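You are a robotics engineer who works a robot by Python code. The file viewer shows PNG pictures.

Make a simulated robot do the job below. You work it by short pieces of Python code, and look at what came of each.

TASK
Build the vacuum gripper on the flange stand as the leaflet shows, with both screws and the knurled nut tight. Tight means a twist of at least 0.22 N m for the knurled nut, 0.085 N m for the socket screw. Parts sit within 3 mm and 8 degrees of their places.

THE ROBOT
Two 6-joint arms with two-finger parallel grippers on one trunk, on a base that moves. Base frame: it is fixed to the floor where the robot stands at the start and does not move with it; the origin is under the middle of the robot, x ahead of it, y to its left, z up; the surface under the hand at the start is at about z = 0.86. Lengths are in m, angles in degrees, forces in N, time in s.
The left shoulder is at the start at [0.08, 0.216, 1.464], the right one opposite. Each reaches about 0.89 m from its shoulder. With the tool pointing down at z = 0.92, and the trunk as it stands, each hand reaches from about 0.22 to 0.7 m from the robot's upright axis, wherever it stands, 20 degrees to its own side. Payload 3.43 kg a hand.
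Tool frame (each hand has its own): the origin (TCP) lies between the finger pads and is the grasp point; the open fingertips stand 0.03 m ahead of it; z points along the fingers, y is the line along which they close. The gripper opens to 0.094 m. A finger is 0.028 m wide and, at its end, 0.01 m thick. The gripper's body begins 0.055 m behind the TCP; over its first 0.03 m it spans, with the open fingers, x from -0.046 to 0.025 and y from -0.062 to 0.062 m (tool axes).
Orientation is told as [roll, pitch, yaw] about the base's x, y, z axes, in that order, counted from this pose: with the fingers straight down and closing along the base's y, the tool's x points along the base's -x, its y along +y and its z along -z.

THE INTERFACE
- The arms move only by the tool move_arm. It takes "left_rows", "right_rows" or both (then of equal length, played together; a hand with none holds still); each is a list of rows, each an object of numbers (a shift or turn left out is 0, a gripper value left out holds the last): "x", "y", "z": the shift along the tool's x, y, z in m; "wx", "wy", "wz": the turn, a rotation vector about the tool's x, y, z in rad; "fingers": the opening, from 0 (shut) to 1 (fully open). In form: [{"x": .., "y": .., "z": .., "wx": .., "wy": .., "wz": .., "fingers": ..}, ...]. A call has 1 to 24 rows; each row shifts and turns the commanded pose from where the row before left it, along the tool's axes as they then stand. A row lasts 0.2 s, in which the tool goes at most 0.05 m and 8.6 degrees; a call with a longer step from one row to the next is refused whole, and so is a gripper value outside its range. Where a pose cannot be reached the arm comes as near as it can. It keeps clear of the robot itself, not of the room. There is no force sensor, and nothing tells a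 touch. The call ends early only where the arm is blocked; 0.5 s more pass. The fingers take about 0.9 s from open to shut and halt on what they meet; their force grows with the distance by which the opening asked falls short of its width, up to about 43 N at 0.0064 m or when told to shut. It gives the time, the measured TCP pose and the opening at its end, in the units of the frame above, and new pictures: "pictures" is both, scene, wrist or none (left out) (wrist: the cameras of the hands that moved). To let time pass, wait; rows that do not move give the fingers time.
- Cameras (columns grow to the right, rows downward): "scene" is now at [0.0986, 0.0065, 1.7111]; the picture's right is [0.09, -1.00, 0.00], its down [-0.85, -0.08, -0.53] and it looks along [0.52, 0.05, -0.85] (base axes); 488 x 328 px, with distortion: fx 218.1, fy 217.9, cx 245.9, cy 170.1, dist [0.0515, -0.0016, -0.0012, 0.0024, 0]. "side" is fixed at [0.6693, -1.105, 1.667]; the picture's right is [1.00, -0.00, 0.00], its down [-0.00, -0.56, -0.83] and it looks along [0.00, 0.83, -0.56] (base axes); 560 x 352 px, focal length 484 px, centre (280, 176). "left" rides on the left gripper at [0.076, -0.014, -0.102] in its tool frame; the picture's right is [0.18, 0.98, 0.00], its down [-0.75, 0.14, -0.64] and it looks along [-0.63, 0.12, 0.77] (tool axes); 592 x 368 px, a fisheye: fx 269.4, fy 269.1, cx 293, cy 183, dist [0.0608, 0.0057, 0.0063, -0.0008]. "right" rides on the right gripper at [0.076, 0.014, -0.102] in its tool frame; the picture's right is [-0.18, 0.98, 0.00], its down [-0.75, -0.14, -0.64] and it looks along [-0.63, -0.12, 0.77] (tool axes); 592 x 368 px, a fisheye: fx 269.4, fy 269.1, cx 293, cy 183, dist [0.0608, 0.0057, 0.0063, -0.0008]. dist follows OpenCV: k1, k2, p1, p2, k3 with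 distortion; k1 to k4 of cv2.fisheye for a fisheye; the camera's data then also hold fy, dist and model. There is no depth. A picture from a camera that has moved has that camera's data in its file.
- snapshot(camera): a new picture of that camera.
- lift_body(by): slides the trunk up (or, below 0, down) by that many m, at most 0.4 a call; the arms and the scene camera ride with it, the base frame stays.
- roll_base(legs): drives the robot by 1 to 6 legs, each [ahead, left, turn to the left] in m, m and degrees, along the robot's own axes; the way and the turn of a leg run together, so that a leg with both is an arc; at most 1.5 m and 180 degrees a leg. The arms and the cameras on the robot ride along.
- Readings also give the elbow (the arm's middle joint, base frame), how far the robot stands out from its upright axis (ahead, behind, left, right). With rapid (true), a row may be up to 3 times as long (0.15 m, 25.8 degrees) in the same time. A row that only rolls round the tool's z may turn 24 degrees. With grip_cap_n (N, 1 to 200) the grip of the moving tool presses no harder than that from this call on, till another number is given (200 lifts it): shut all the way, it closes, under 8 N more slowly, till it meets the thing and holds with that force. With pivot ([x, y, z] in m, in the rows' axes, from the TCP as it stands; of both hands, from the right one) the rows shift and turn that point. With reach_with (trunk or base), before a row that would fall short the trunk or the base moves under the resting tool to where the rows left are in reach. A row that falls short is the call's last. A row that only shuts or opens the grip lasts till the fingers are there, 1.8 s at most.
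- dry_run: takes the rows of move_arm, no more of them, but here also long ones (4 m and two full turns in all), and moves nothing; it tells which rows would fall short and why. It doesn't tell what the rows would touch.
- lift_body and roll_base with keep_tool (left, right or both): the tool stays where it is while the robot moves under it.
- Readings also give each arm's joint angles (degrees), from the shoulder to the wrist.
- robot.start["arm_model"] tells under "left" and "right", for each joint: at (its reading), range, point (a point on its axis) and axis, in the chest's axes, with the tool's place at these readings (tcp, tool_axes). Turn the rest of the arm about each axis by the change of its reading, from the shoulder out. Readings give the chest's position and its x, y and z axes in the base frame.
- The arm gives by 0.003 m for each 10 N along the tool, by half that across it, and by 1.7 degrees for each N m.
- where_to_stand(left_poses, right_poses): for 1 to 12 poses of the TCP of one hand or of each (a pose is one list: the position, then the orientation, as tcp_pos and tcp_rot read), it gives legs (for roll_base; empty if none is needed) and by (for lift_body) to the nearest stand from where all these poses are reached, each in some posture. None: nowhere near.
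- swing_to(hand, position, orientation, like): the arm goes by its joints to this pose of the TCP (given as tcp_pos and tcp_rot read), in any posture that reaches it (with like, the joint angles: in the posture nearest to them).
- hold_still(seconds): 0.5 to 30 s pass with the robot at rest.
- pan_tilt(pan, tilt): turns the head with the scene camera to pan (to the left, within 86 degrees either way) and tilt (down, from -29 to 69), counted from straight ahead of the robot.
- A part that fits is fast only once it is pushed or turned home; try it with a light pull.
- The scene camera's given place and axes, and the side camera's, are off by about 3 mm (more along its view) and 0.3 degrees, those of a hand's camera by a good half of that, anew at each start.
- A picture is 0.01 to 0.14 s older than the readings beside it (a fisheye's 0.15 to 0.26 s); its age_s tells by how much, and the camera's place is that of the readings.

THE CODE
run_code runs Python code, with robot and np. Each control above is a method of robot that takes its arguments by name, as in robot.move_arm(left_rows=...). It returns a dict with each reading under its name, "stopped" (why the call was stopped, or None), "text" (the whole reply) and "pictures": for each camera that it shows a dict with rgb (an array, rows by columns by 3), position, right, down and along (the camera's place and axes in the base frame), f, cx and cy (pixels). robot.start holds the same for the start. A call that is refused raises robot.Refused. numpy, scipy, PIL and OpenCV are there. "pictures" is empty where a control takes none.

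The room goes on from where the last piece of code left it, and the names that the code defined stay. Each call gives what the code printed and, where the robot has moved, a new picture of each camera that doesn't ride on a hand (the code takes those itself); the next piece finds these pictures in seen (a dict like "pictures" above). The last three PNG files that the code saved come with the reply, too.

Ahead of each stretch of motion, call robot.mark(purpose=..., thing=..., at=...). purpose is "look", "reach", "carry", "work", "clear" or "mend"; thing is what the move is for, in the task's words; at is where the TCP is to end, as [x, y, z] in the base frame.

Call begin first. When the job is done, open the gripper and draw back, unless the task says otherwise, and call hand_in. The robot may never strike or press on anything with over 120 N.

Request:
begin()

```text
The code runs in /workdir/runs/start0.
time: 0.0
left_tcp_pos: [0.4131, 0.2942, 0.9974]
left_tcp_rot: [0.0, -0.2, 0.0]
left_finger_gap: 0.0937
left_joint angles: [13.3, 0.3, 0.0, 115.1, 0.0, -115.2, -13.3]
left_elbow: [0.1176, 0.2244, 1.1017]
right_tcp_pos: [0.4559, -0.0663, 0.9993]
right_tcp_rot: [0.0, 0.0, 0.0]
right_finger_gap: 0.094
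right_joint angles: [-21.6, 9.8, 0.0, 103.6, 0.0, -113.4, 21.6]
right_elbow: [0.1698, -0.1799, 1.1142]
trunk travel left (down, up): [-0.795, 0.045]
robot x, y, heading: [0.0001, -0.0006, 0.3]
stands out: [0.506, 0.332, 0.357, 0.306]
chest position: [-0.0005, 0.0006, 1.4616]
chest axes: [[1.0, 0.0, -0.0002], [0.0, 1.0, 0.0], [0.0002, 0.0, 1.0]]
head pan, tilt: [5.4, 58.3]
at 0 s; pictures: scene, side
```

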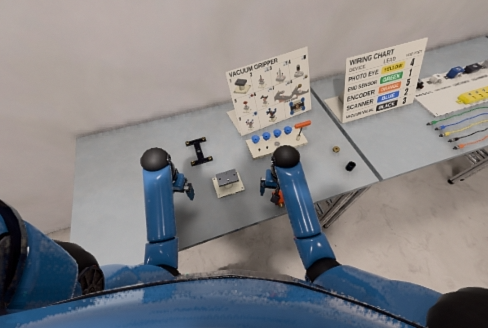

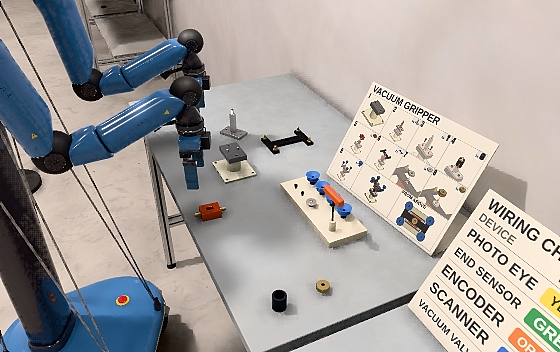

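```python
import cv2, numpy as np, json
from PIL import Image
print(robot.start.keys())
print(robot.start['text'])
print(robot.start['arm_model'])
P={}
for c in ['scene','side','left','right']:
    r=robot.snapshot(camera=c)
    P[c]=r['pictures'][c]
    print(c,{k:v for k,v in P[c].items() if k!='rgb'})
def up(p,name,box=None,s=3):
    a=p['rgb'] if isinstance(p,dict) else p
    if box: a=a[box[1]:box[3],box[0]:box[2]]
    a=cv2.resize(a,None,fx=s,fy=s,interpolation=cv2.INTER_CUBIC)
    Image.fromarray(a).save(name)
up(P['side'],'side.png',(180,60,540,330),4)
up(P['left'],'left.png',None,2)
up(P['right'],'right.png',None,2)
```

```text
dict_keys(['stopped', 'text', 'time', 'left_tcp_pos', 'left_tcp_rot', 'left_finger_gap', 'left_joint angles', 'left_elbow', 'right_tcp_pos', 'right_tcp_rot', 'right_finger_gap', 'right_joint angles', 'right_elbow', 'trunk travel left (down, up)', 'robot x, y, heading', 'stands out', 'chest position', 'chest axes', 'head pan, tilt', 'pictures', 'arm_model'])
time: 0.0
left_tcp_pos: [0.4131, 0.2942, 0.9974]
left_tcp_rot: [0.0, -0.2, 0.0]
left_finger_gap: 0.0937
left_joint angles: [13.3, 0.3, 0.0, 115.1, 0.0, -115.2, -13.3]
left_elbow: [0.1176, 0.2244, 1.1017]
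right_tcp_pos: [0.4559, -0.0663, 0.9993]
right_tcp_rot: [0.0, 0.0, 0.0]
right_finger_gap: 0.094
right_joint angles: [-21.6, 9.8, 0.0, 103.6, 0.0, -113.4, 21.6]
right_elbow: [0.1698, -0.1799, 1.1142]
trunk travel left (down, up): [-0.795, 0.045]
robot x, y, heading: [0.0001, -0.0006, 0.3]
stands out: [0.506, 0.332, 0.357, 0.306]
chest position: [-0.0005, 0.0006, 1.4616]
chest axes: [[1.0, 0.0, -0.0002], [0.0, 1.0, 0.0], [0.0002, 0.0, 1.0]]
head pan, tilt: [5.4, 58.3]
{'left': {'at': [13.32, 0.27, 0.0, 115.09, 0.0, -115.17, -13.33], 'range': [[-107.0, 107.0], [-66.0, 124.0], [0.0, 0.0], [2.0, 147.0], [-164.0, 164.0], [-115.0, 115.0], [-172.0, 172.0]], 'point': [[0.0797, 0.2156, 0.1021], [0.0797, 0.2156, 0.0002], [0.0802, 0.2157, -0.1085], [0.1175, 0.2245, -0.362], [0.2222, 0.2493, -0.3519], [0.4121, 0.2943, -0.2594], [0.4123, 0.2943, -0.3294]], 'axis': [[-0.0002, 0.0, 1.0], [0.2304, -0.9731, 0.0], [0.0, 0.0, 0.0], [0.2304, -0.9731, 0.0], [-0.8792, -0.2082, -0.4285], [0.2304, -0.9731, 0.0], [-0.0035, -0.0009, 1.0]], 'slides': [False, False, False, False, False, False, False], 'tcp': [0.4128, 0.2944, -0.4644], 'tool_axes': [[-1.0, 0.0, -0.0035], [0.0, 1.0, 0.0009], [0.0035, 0.0009, -1.0]]}, 'right': {'at': [-21.61, 9.8, 0.0, 103.62, 0.0, -113.41, 21.61], 'range': [[-107.0, 107.0], [-66.0, 124.0], [0.0, 0.0], [2.0, 147.0], [-164.0, 164.0], [-115.0, 115.0], [-172.0, 172.0]], 'point': [[0.0797, -0.2157, 0.1021], [0.0797, -0.2157, 0.0002], [0.097, -0.2089, -0.1069], [0.171, -0.1795, -0.3506], [0.2714, -0.1398, -0.3442], [0.4556, -0.0668, -0.2583], [0.4556, -0.0668, -0.3283]], 'axis': [[0.0002, 0.0, -1.0], [0.3683, -0.9297, 0.0], [0.0, 0.0, 0.0], [0.3683, -0.9297, 0.0], [0.8531, 0.3379, 0.3976], [0.3682, -0.9297, 0.0001], [0.0002, 0.0, -1.0]], 'slides': [False, False, False, False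, False, False, False], 'tcp': [0.4557, -0.0668, -0.4633], 'tool_axes': [[-1.0, 0.0, -0.0002], [0.0, 1.0, 0.0], [0.0002, 0.0, -1.0]]}}
scene {'position': array([0.0986, 0.0065, 1.7111]), 'right': array([ 0.0935, -0.9956,  0.    ]), 'down': array([-0.847 , -0.0796, -0.5256]), 'along': array([ 0.5233,  0.0491, -0.8508]), 'f': 218.1, 'cx': 245.9, 'cy': 170.1, 'fy': 217.9, 'dist': array([ 0.0515, -0.0016, -0.0012,  0.0024,  0.    ]), 'model': 'radial', 'age_s': 0.05}
side {'position': array([ 0.6693, -1.105 ,  1.667 ]), 'right': array([ 1.    , -0.0046,  0.    ]), 'down': array([-0.0026, -0.5562, -0.8311]), 'along': array([ 0.0038,  0.8311, -0.5562]), 'f': 483.6, 'cx': 280.0, 'cy': 176.0, 'age_s': 0.117}
left {'position': array([0.3369, 0.2792, 1.1008]), 'right': array([-0.1826,  0.9832, -0.001 ]), 'down': array([0.7513, 0.1401, 0.645 ]), 'along': array([ 0.6342,  0.117 , -0.7642]), 'f': 269.4, 'cx': 293.0, 'cy': 183.0, 'fy': 269.1, 'dist': array([ 0.0608,  0.0057,  0.0063, -0.0008]), 'model': 'fisheye', 'age_s': 0.192}
right {'position': array([ 0.38  , -0.0509,  1.103 ]), 'right': array([1.845e-01, 9.828e-01, 5.000e-04]), 'down': array([ 0.7526, -0.1416,  0.6431]), 'along': array([ 0.6321, -0.1183, -0.7658]), 'f': 269.4, 'cx': 293.0, 'cy': 183.0, 'fy': 269.1, 'dist': array([ 0.0608,  0.0057,  0.0063, -0.0008]), 'model': 'fisheye', 'age_s': 0.225}
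at 0 s; pictures: side.png, left.png, right.png
```

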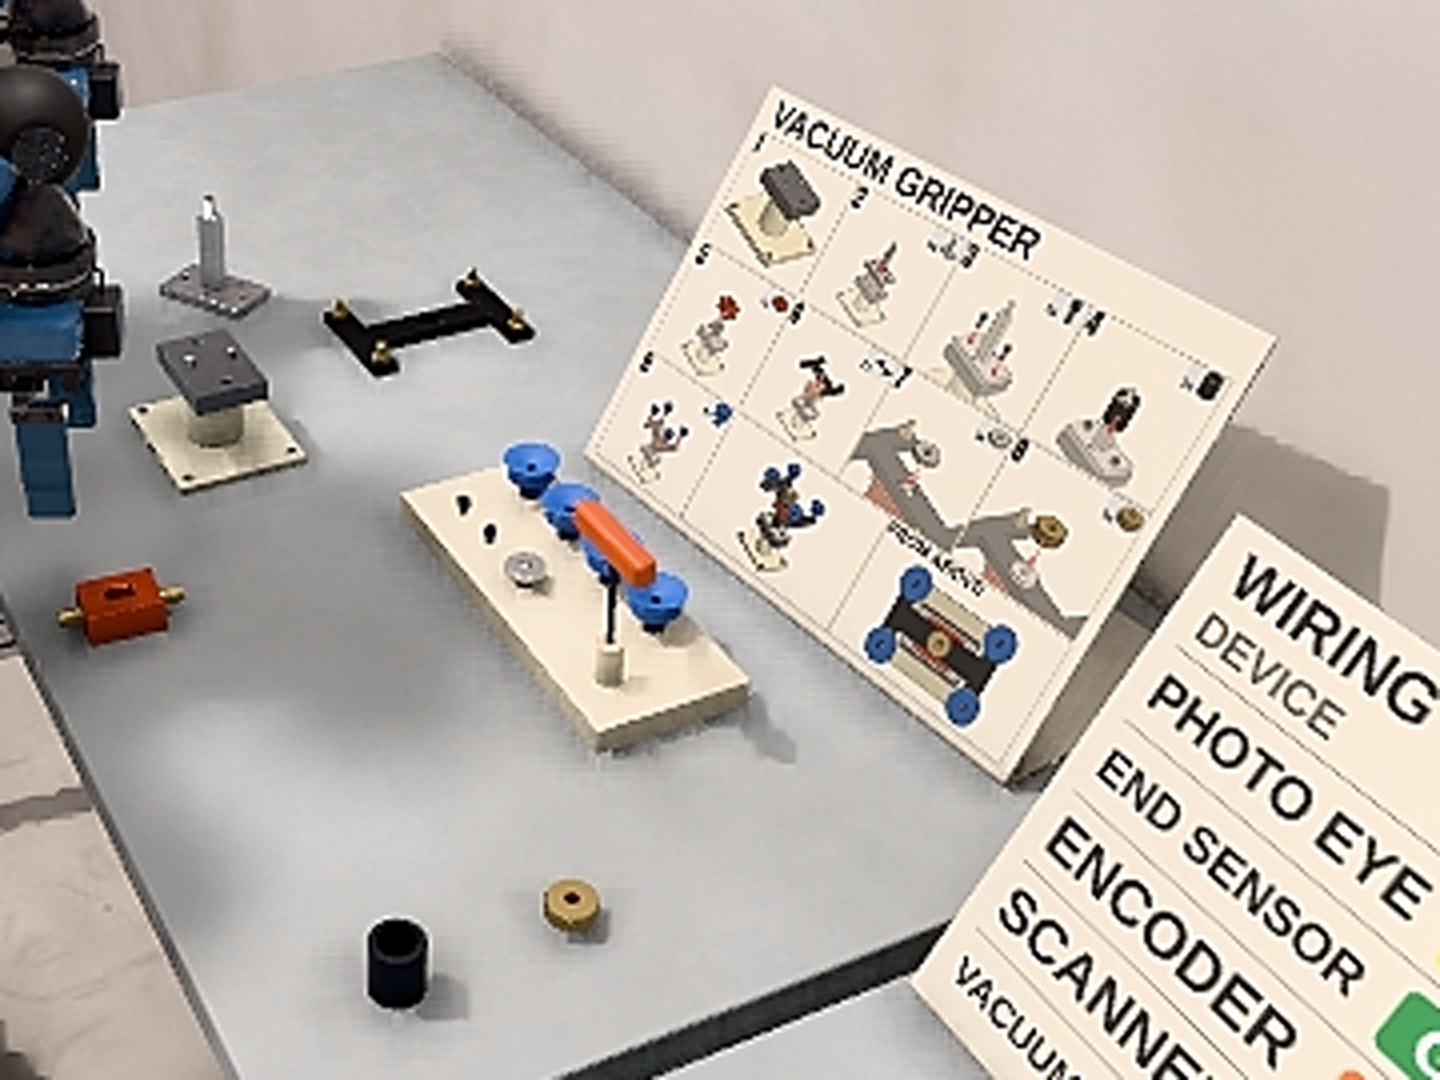

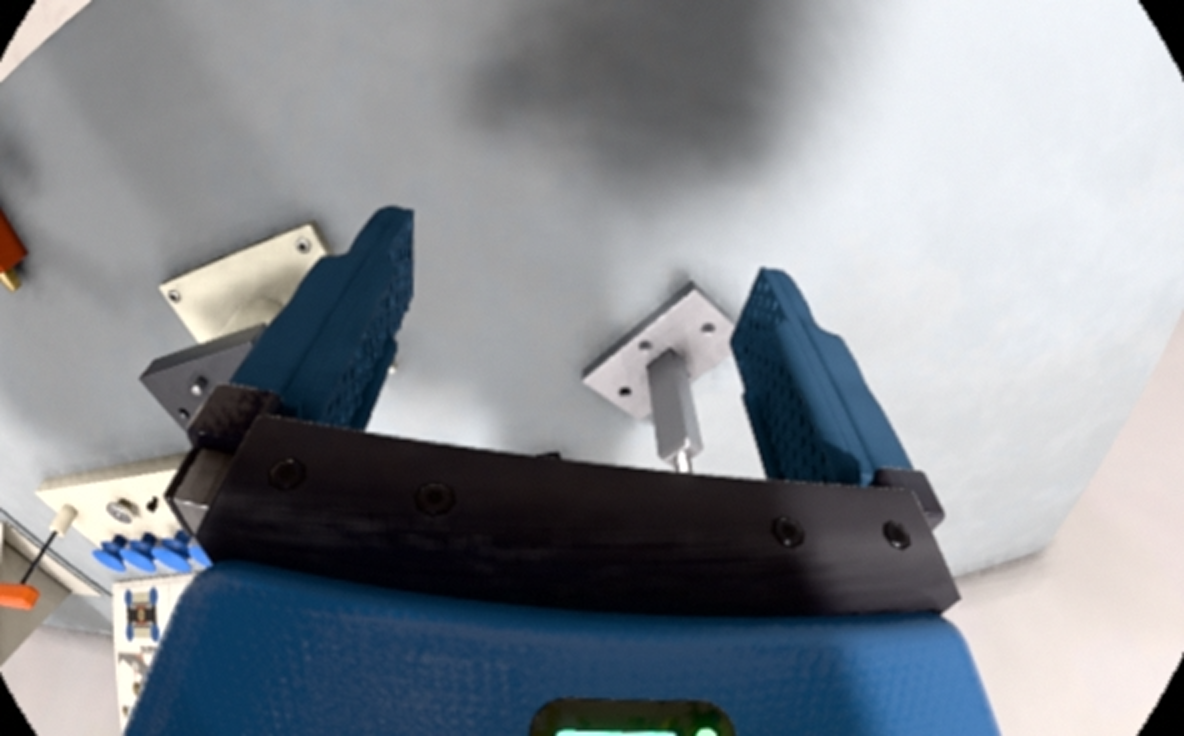

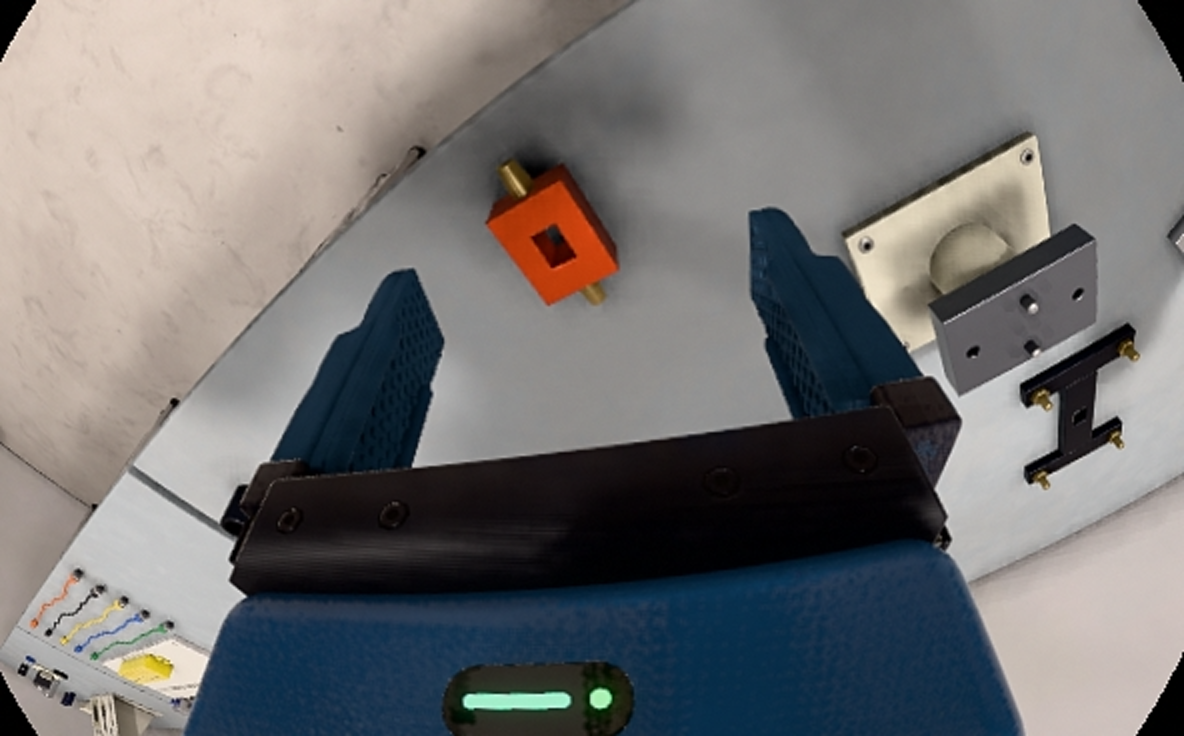

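```python
def Rcam(p): return np.array([p['right'],p['down'],p['along']],float)
def orth(R):
    U,S,Vt=np.linalg.svd(R); return U@Vt
def proj(p,X):
    X=np.atleast_2d(np.array(X,float))
    c=(X-p['position'])@orth(Rcam(p)).T
    x=c[:,0]/c[:,2]; y=c[:,1]/c[:,2]
    fy=p.get('fy',p['f'])
    m=p.get('model')
    if m=='fisheye':
        rr=np.hypot(c[:,0],c[:,1]); th=np.arctan2(rr,c[:,2]); k=p['dist']
        td=th*(1+k[0]*th**2+k[1]*th**4+k[2]*th**6+k[3]*th**8)
        s=td/np.maximum(rr,1e-12); x=c[:,0]*s; y=c[:,1]*s
    elif m=='radial':
        k1,k2,p1,p2,k3=p['dist']; r2=x*x+y*y
        g=1+k1*r2+k2*r2**2+k3*r2**3
        x,y=x*g+2*p1*x*y+p2*(r2+2*x*x), y*g+p1*(r2+2*y*y)+2*p2*x*y
    return np.stack([p['f']*x+p['cx'],fy*y+p['cy']],1)
def ray(p,uv):
    uv=np.atleast_2d(np.array(uv,float)); fy=p.get('fy',p['f'])
    K=np.array([[p['f'],0,p['cx']],[0,fy,p['cy']],[0,0,1.]])
    m=p.get('model')
    if m=='fisheye':
        x=(uv[:,0]-p['cx'])/p['f']; y=(uv[:,1]-p['cy'])/fy; td=np.hypot(x,y); th=td.copy(); k=p['dist']
        for i in range(20):
            f=th*(1+k[0]*th**2+k[1]*th**4+k[2]*th**6+k[3]*th**8)-td
            th-=f/(1+3*k[0]*th**2+5*k[1]*th**4+7*k[2]*th**6+9*k[3]*th**8)
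        s=np.sin(th)/np.maximum(td,1e-12); d=np.stack([x*s,y*s,np.cos(th)],1)
    else:
        if m=='radial': n=cv2.undistortPoints(uv.reshape(-1,1,2),K,np.array(p['dist'])).reshape(-1,2)
        else: n=np.stack([(uv[:,0]-p['cx'])/p['f'],(uv[:,1]-p['cy'])/fy],1)
        d=np.c_[n,np.ones(len(n))]; d/=np.linalg.norm(d,axis=1)[:,None]
    return d@orth(Rcam(p))
def onz(p,uv,z):
    d=ray(p,uv); t=(z-p['position'][2])/d[:,2]
    return p['position']+d*t[:,None]
def tri(obs):
    A=np.zeros((3,3)); b=np.zeros(3)
    for p,uv in obs:
        d=ray(p,uv)[0]; M=np.eye(3)-np.outer(d,d); A+=M; b+=M@p['position']
    X=np.linalg.solve(A,b)
    return X,[np.round(proj(p,X)[0]-np.array(uv),2) for p,uv in obs]
def zoom(p,name,box,s=6,grid=10,marks=None,gain=1.0):
    a=p['rgb'] if isinstance(p,dict) else p
    a=a[box[1]:box[3],box[0]:box[2]]
    a=cv2.resize(a,None,fx=s,fy=s,interpolation=cv2.INTER_CUBIC)
    if gain!=1.0: a=(255*(a/255.)**(1/gain)).astype(np.uint8)
    a=np.ascontiguousarray(a)
    if grid:
        for x in range(-(-box[0]//grid)*grid,box[2],grid):
            X=int((x-box[0]+.5)*s); cv2.line(a,(X,0),(X,8),(255,0,0),1); cv2.putText(a,str(x),(X-12,20),0,.4,(255,0,0),1)
        for y in range(-(-box[1]//grid)*grid,box[3],grid):
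            Y=int((y-box[1]+.5)*s); cv2.line(a,(0,Y),(8,Y),(255,0,0),1); cv2.putText(a,str(y),(10,Y+4),0,.4,(255,0,0),1)
    if marks is not None:
        for u,v in marks:
            cv2.drawMarker(a,(int(round((u-box[0]+.5)*s-.5)),int(round((v-box[1]+.5)*s-.5))),(0,255,0),0,8,1)
    Image.fromarray(a).save(name)
np.set_printoptions(precision=4,suppress=True,linewidth=150)
def avg(cam,n=6):
    ps=[robot.snapshot(camera=cam)['pictures'][cam] for i in range(n)]
    p=dict(ps[-1]); p['rgb']=np.round(np.mean([q['rgb'].astype(float) for q in ps],0)).astype(np.uint8); return p
for c in P: P[c]=avg(c,4)
zoom(P['scene'],'scene.png',(160,35,380,215),6,20)
zoom(P['side'],'leaf.png',(320,75,505,265),7,20)
zoom(P['scene'],'leaf2.png',(220,40,320,140),12,20)
print(robot.snapshot(camera='side')['time'])
```

```text
Traceback (most recent call last):
  File "code2", line 67, in <module>
    print(robot.snapshot(camera='side')['time'])
          ~~~~~~~~~~~~~~~~~~~~~~~~~~~~~^^^^^^^^
KeyError: 'time'
at 0 s; pictures: scene.png, leaf.png, leaf2.png
```

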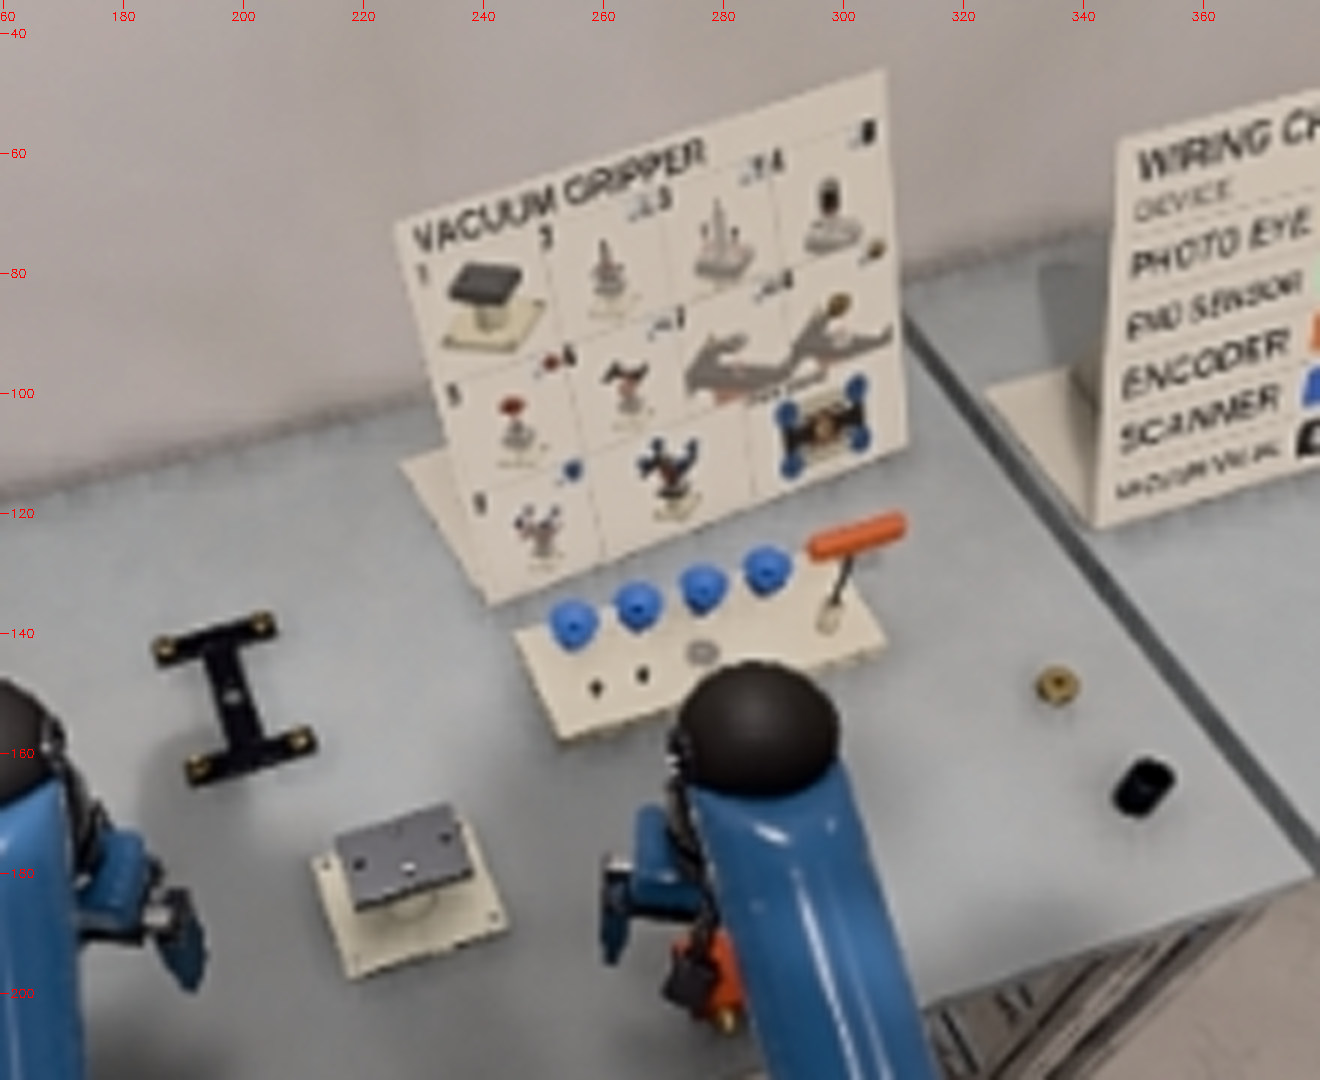

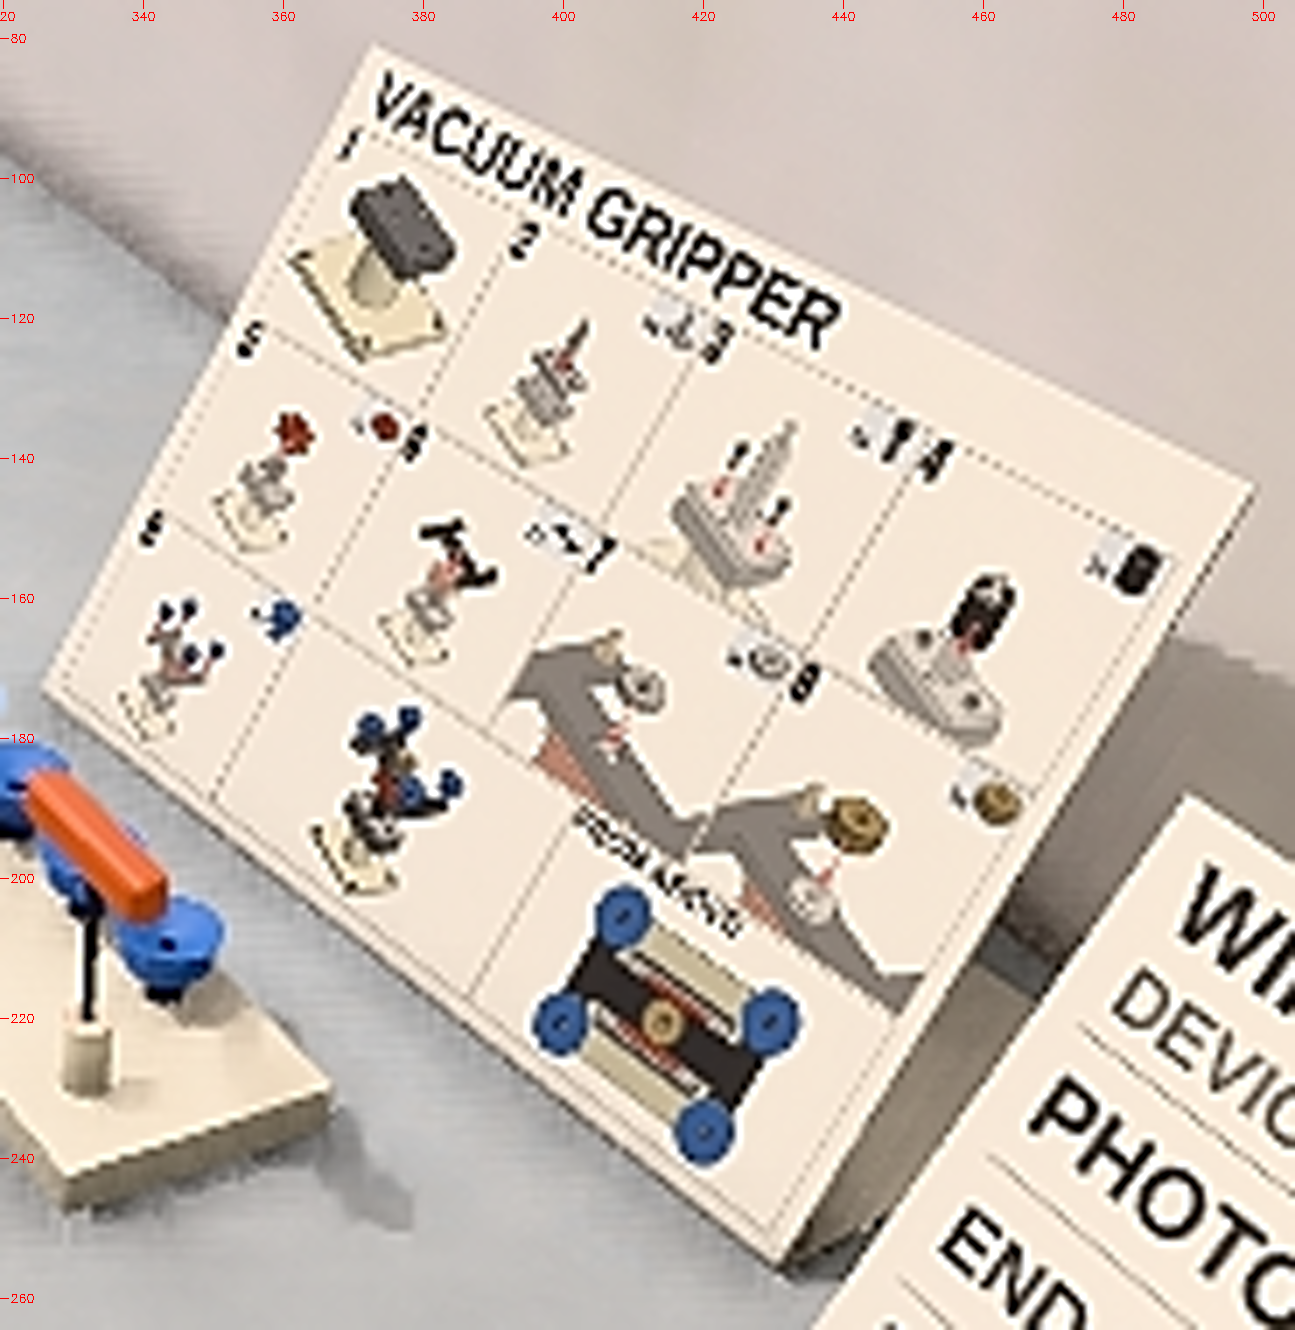

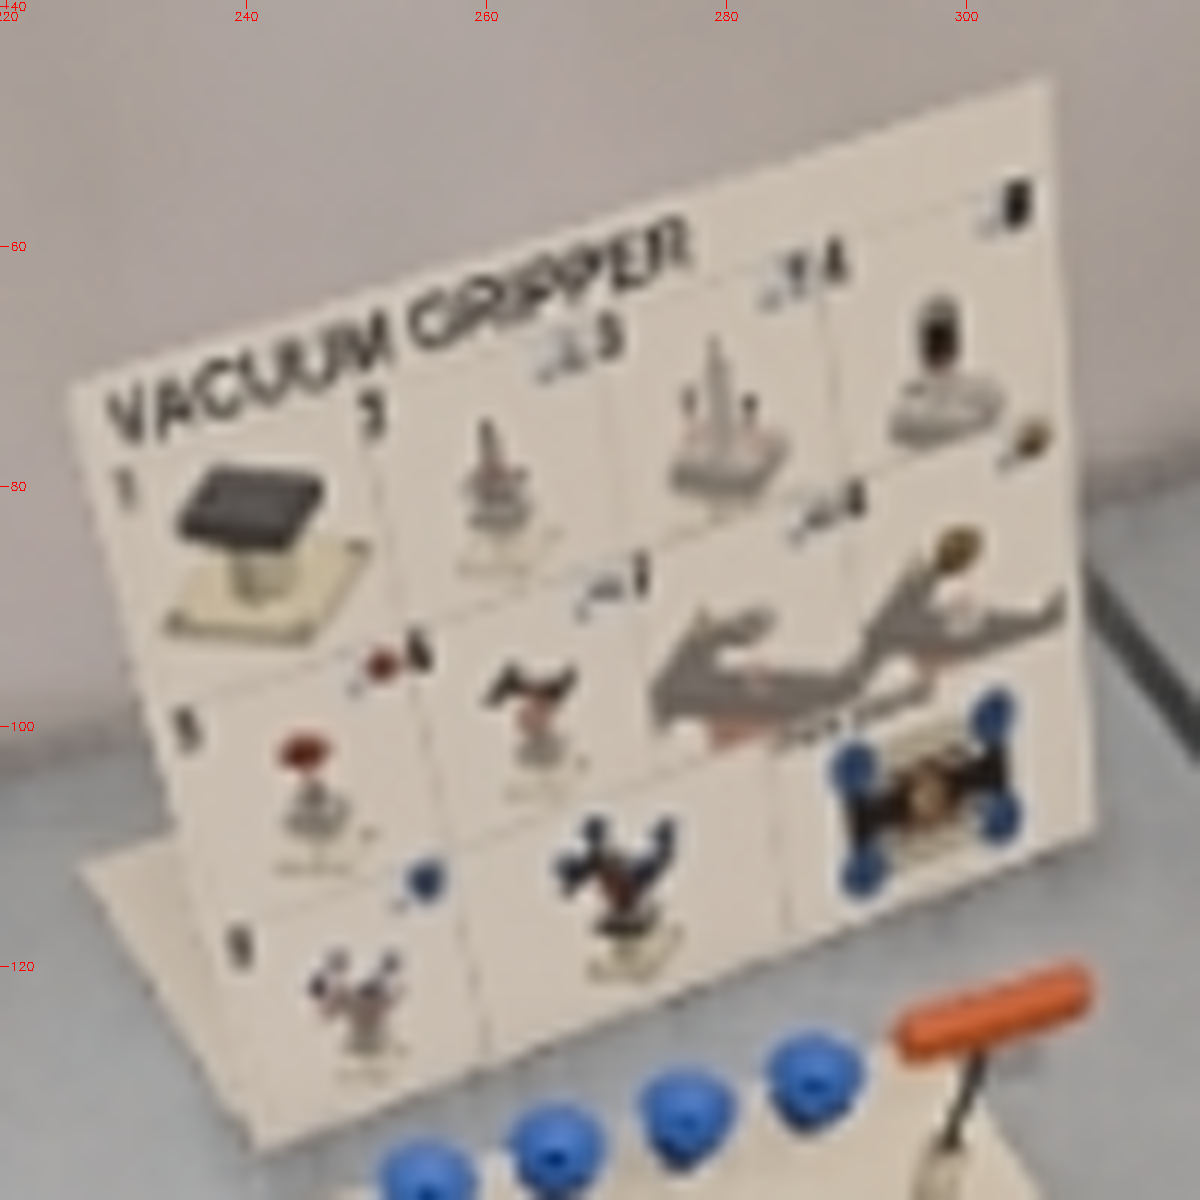

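```python
zoom(P['right'],'a.png',(410,55,592,255),6,10,gain=1.3)
zoom(P['left'],'b.png',(280,130,390,245),10,10)
zoom(P['side'],'c.png',(205,100,325,190),11,10,gain=1.3)
```

```text
at 0 s; pictures: a.png, b.png, c.png
```

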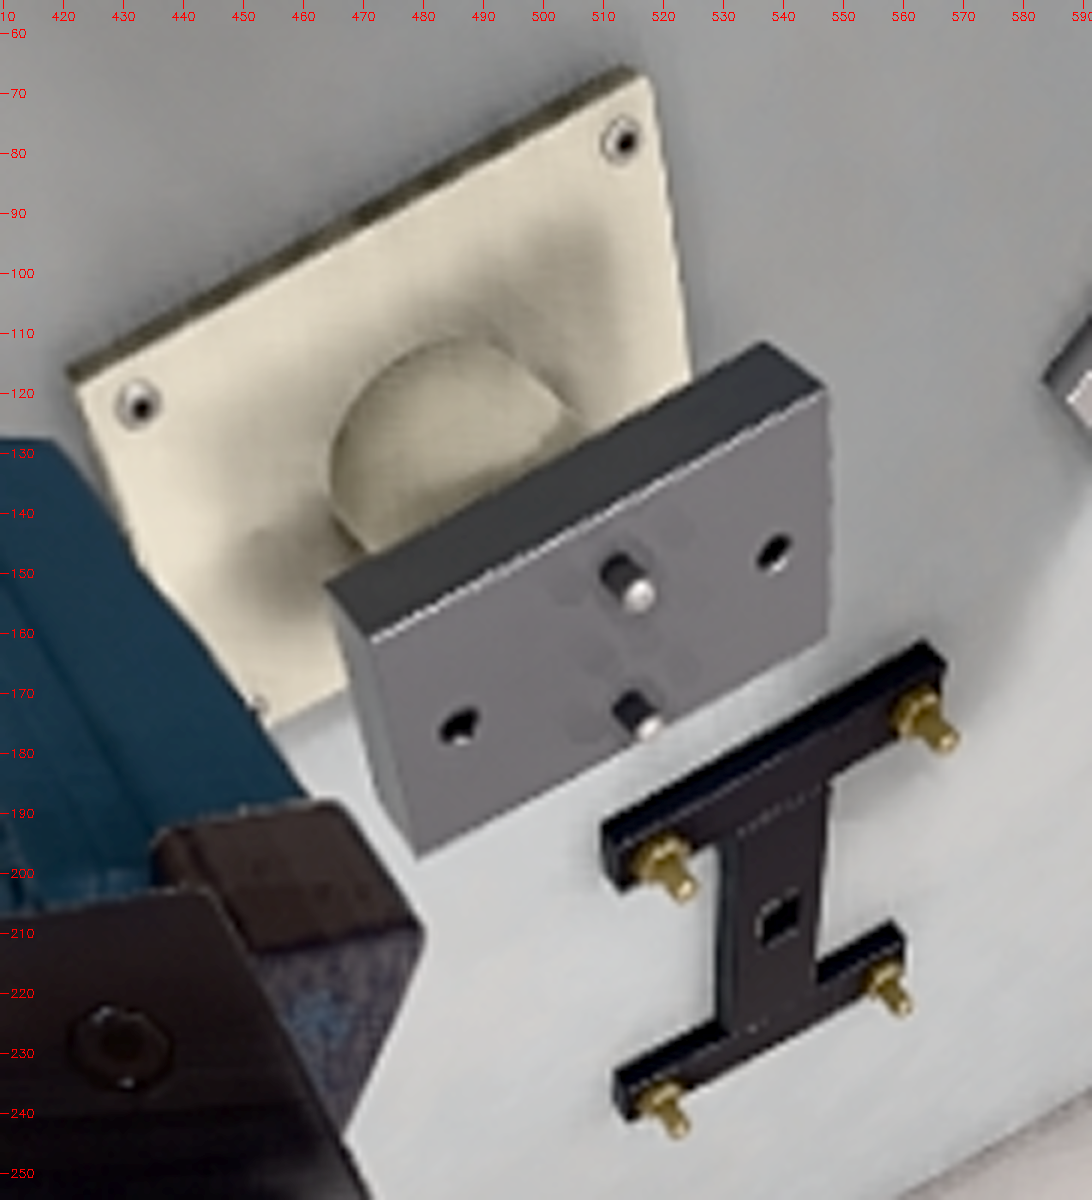

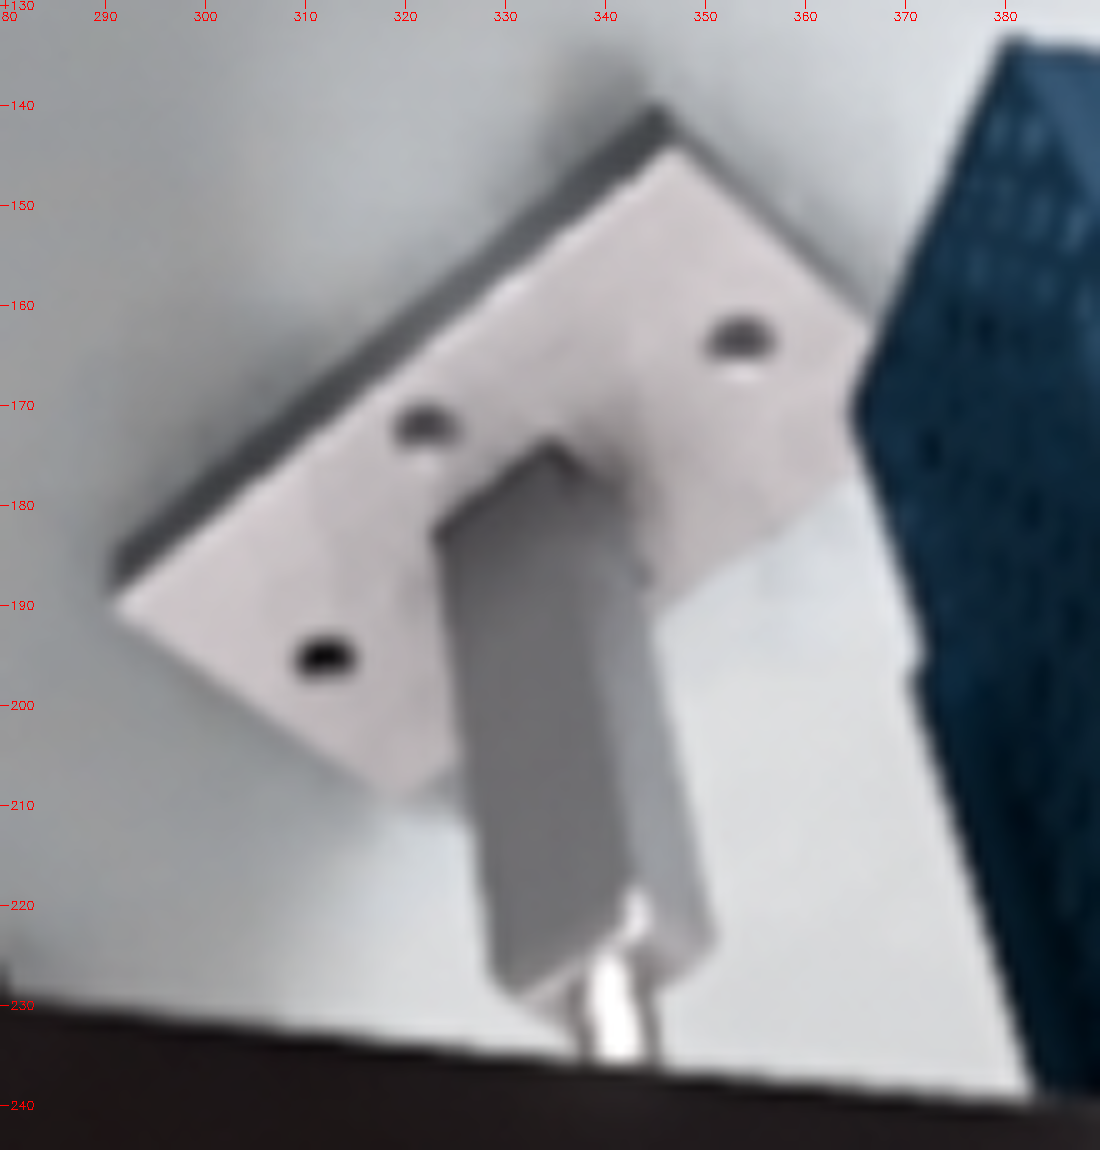

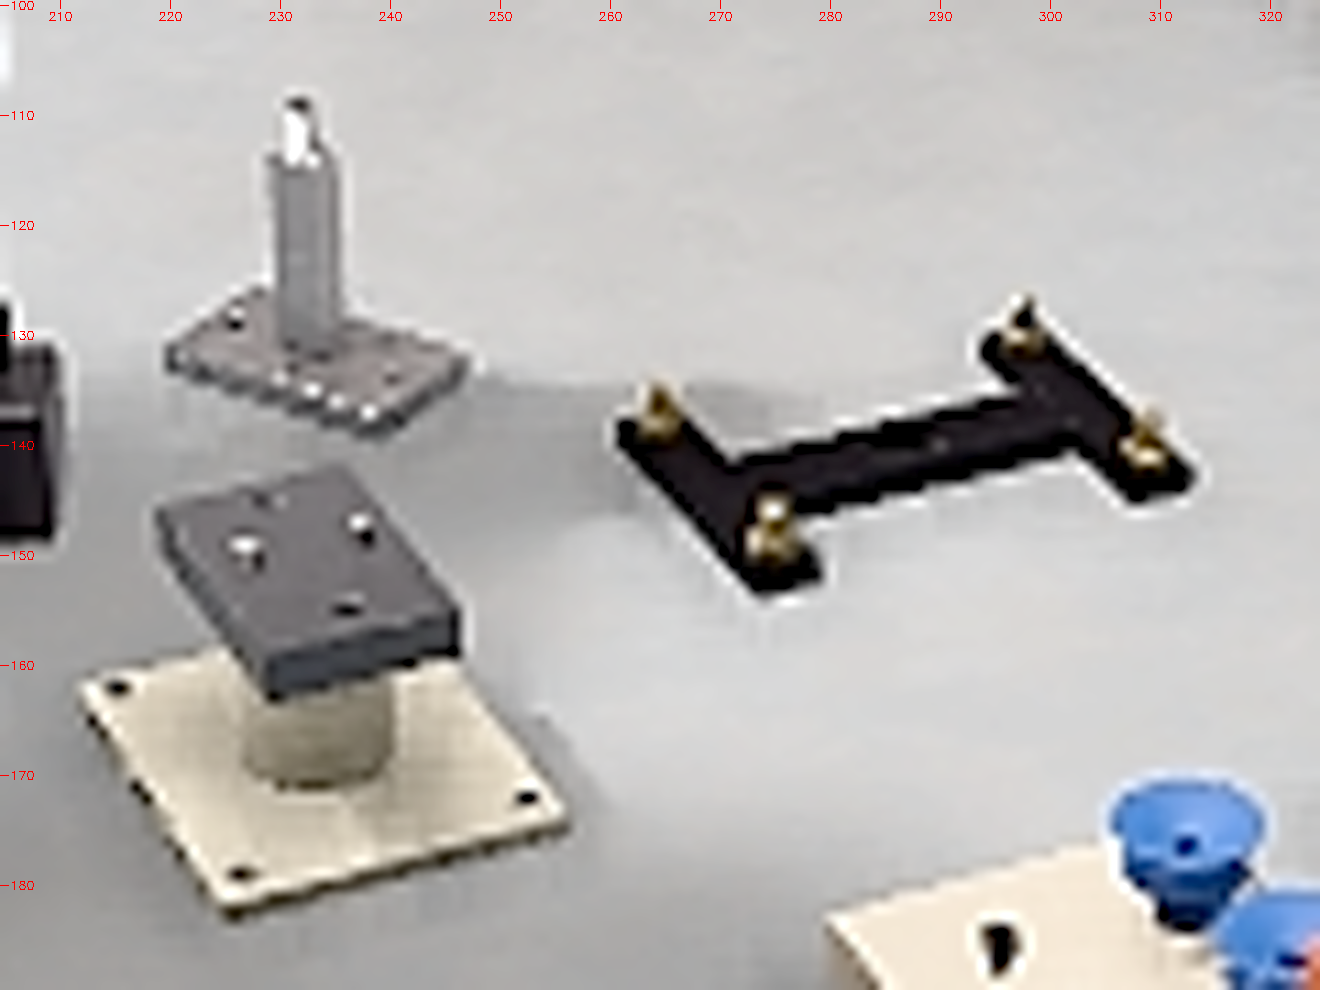

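```python
zoom(P['left'],'a.png',(0,100,180,300),6,10,gain=1.2)
zoom(P['scene'],'b.png',(180,115,315,210),10,10,gain=1.2)
zoom(P['side'],'c.png',(270,160,380,255),12,10,gain=1.1)
```

```text
at 0 s; pictures: a.png, b.png, c.png
```

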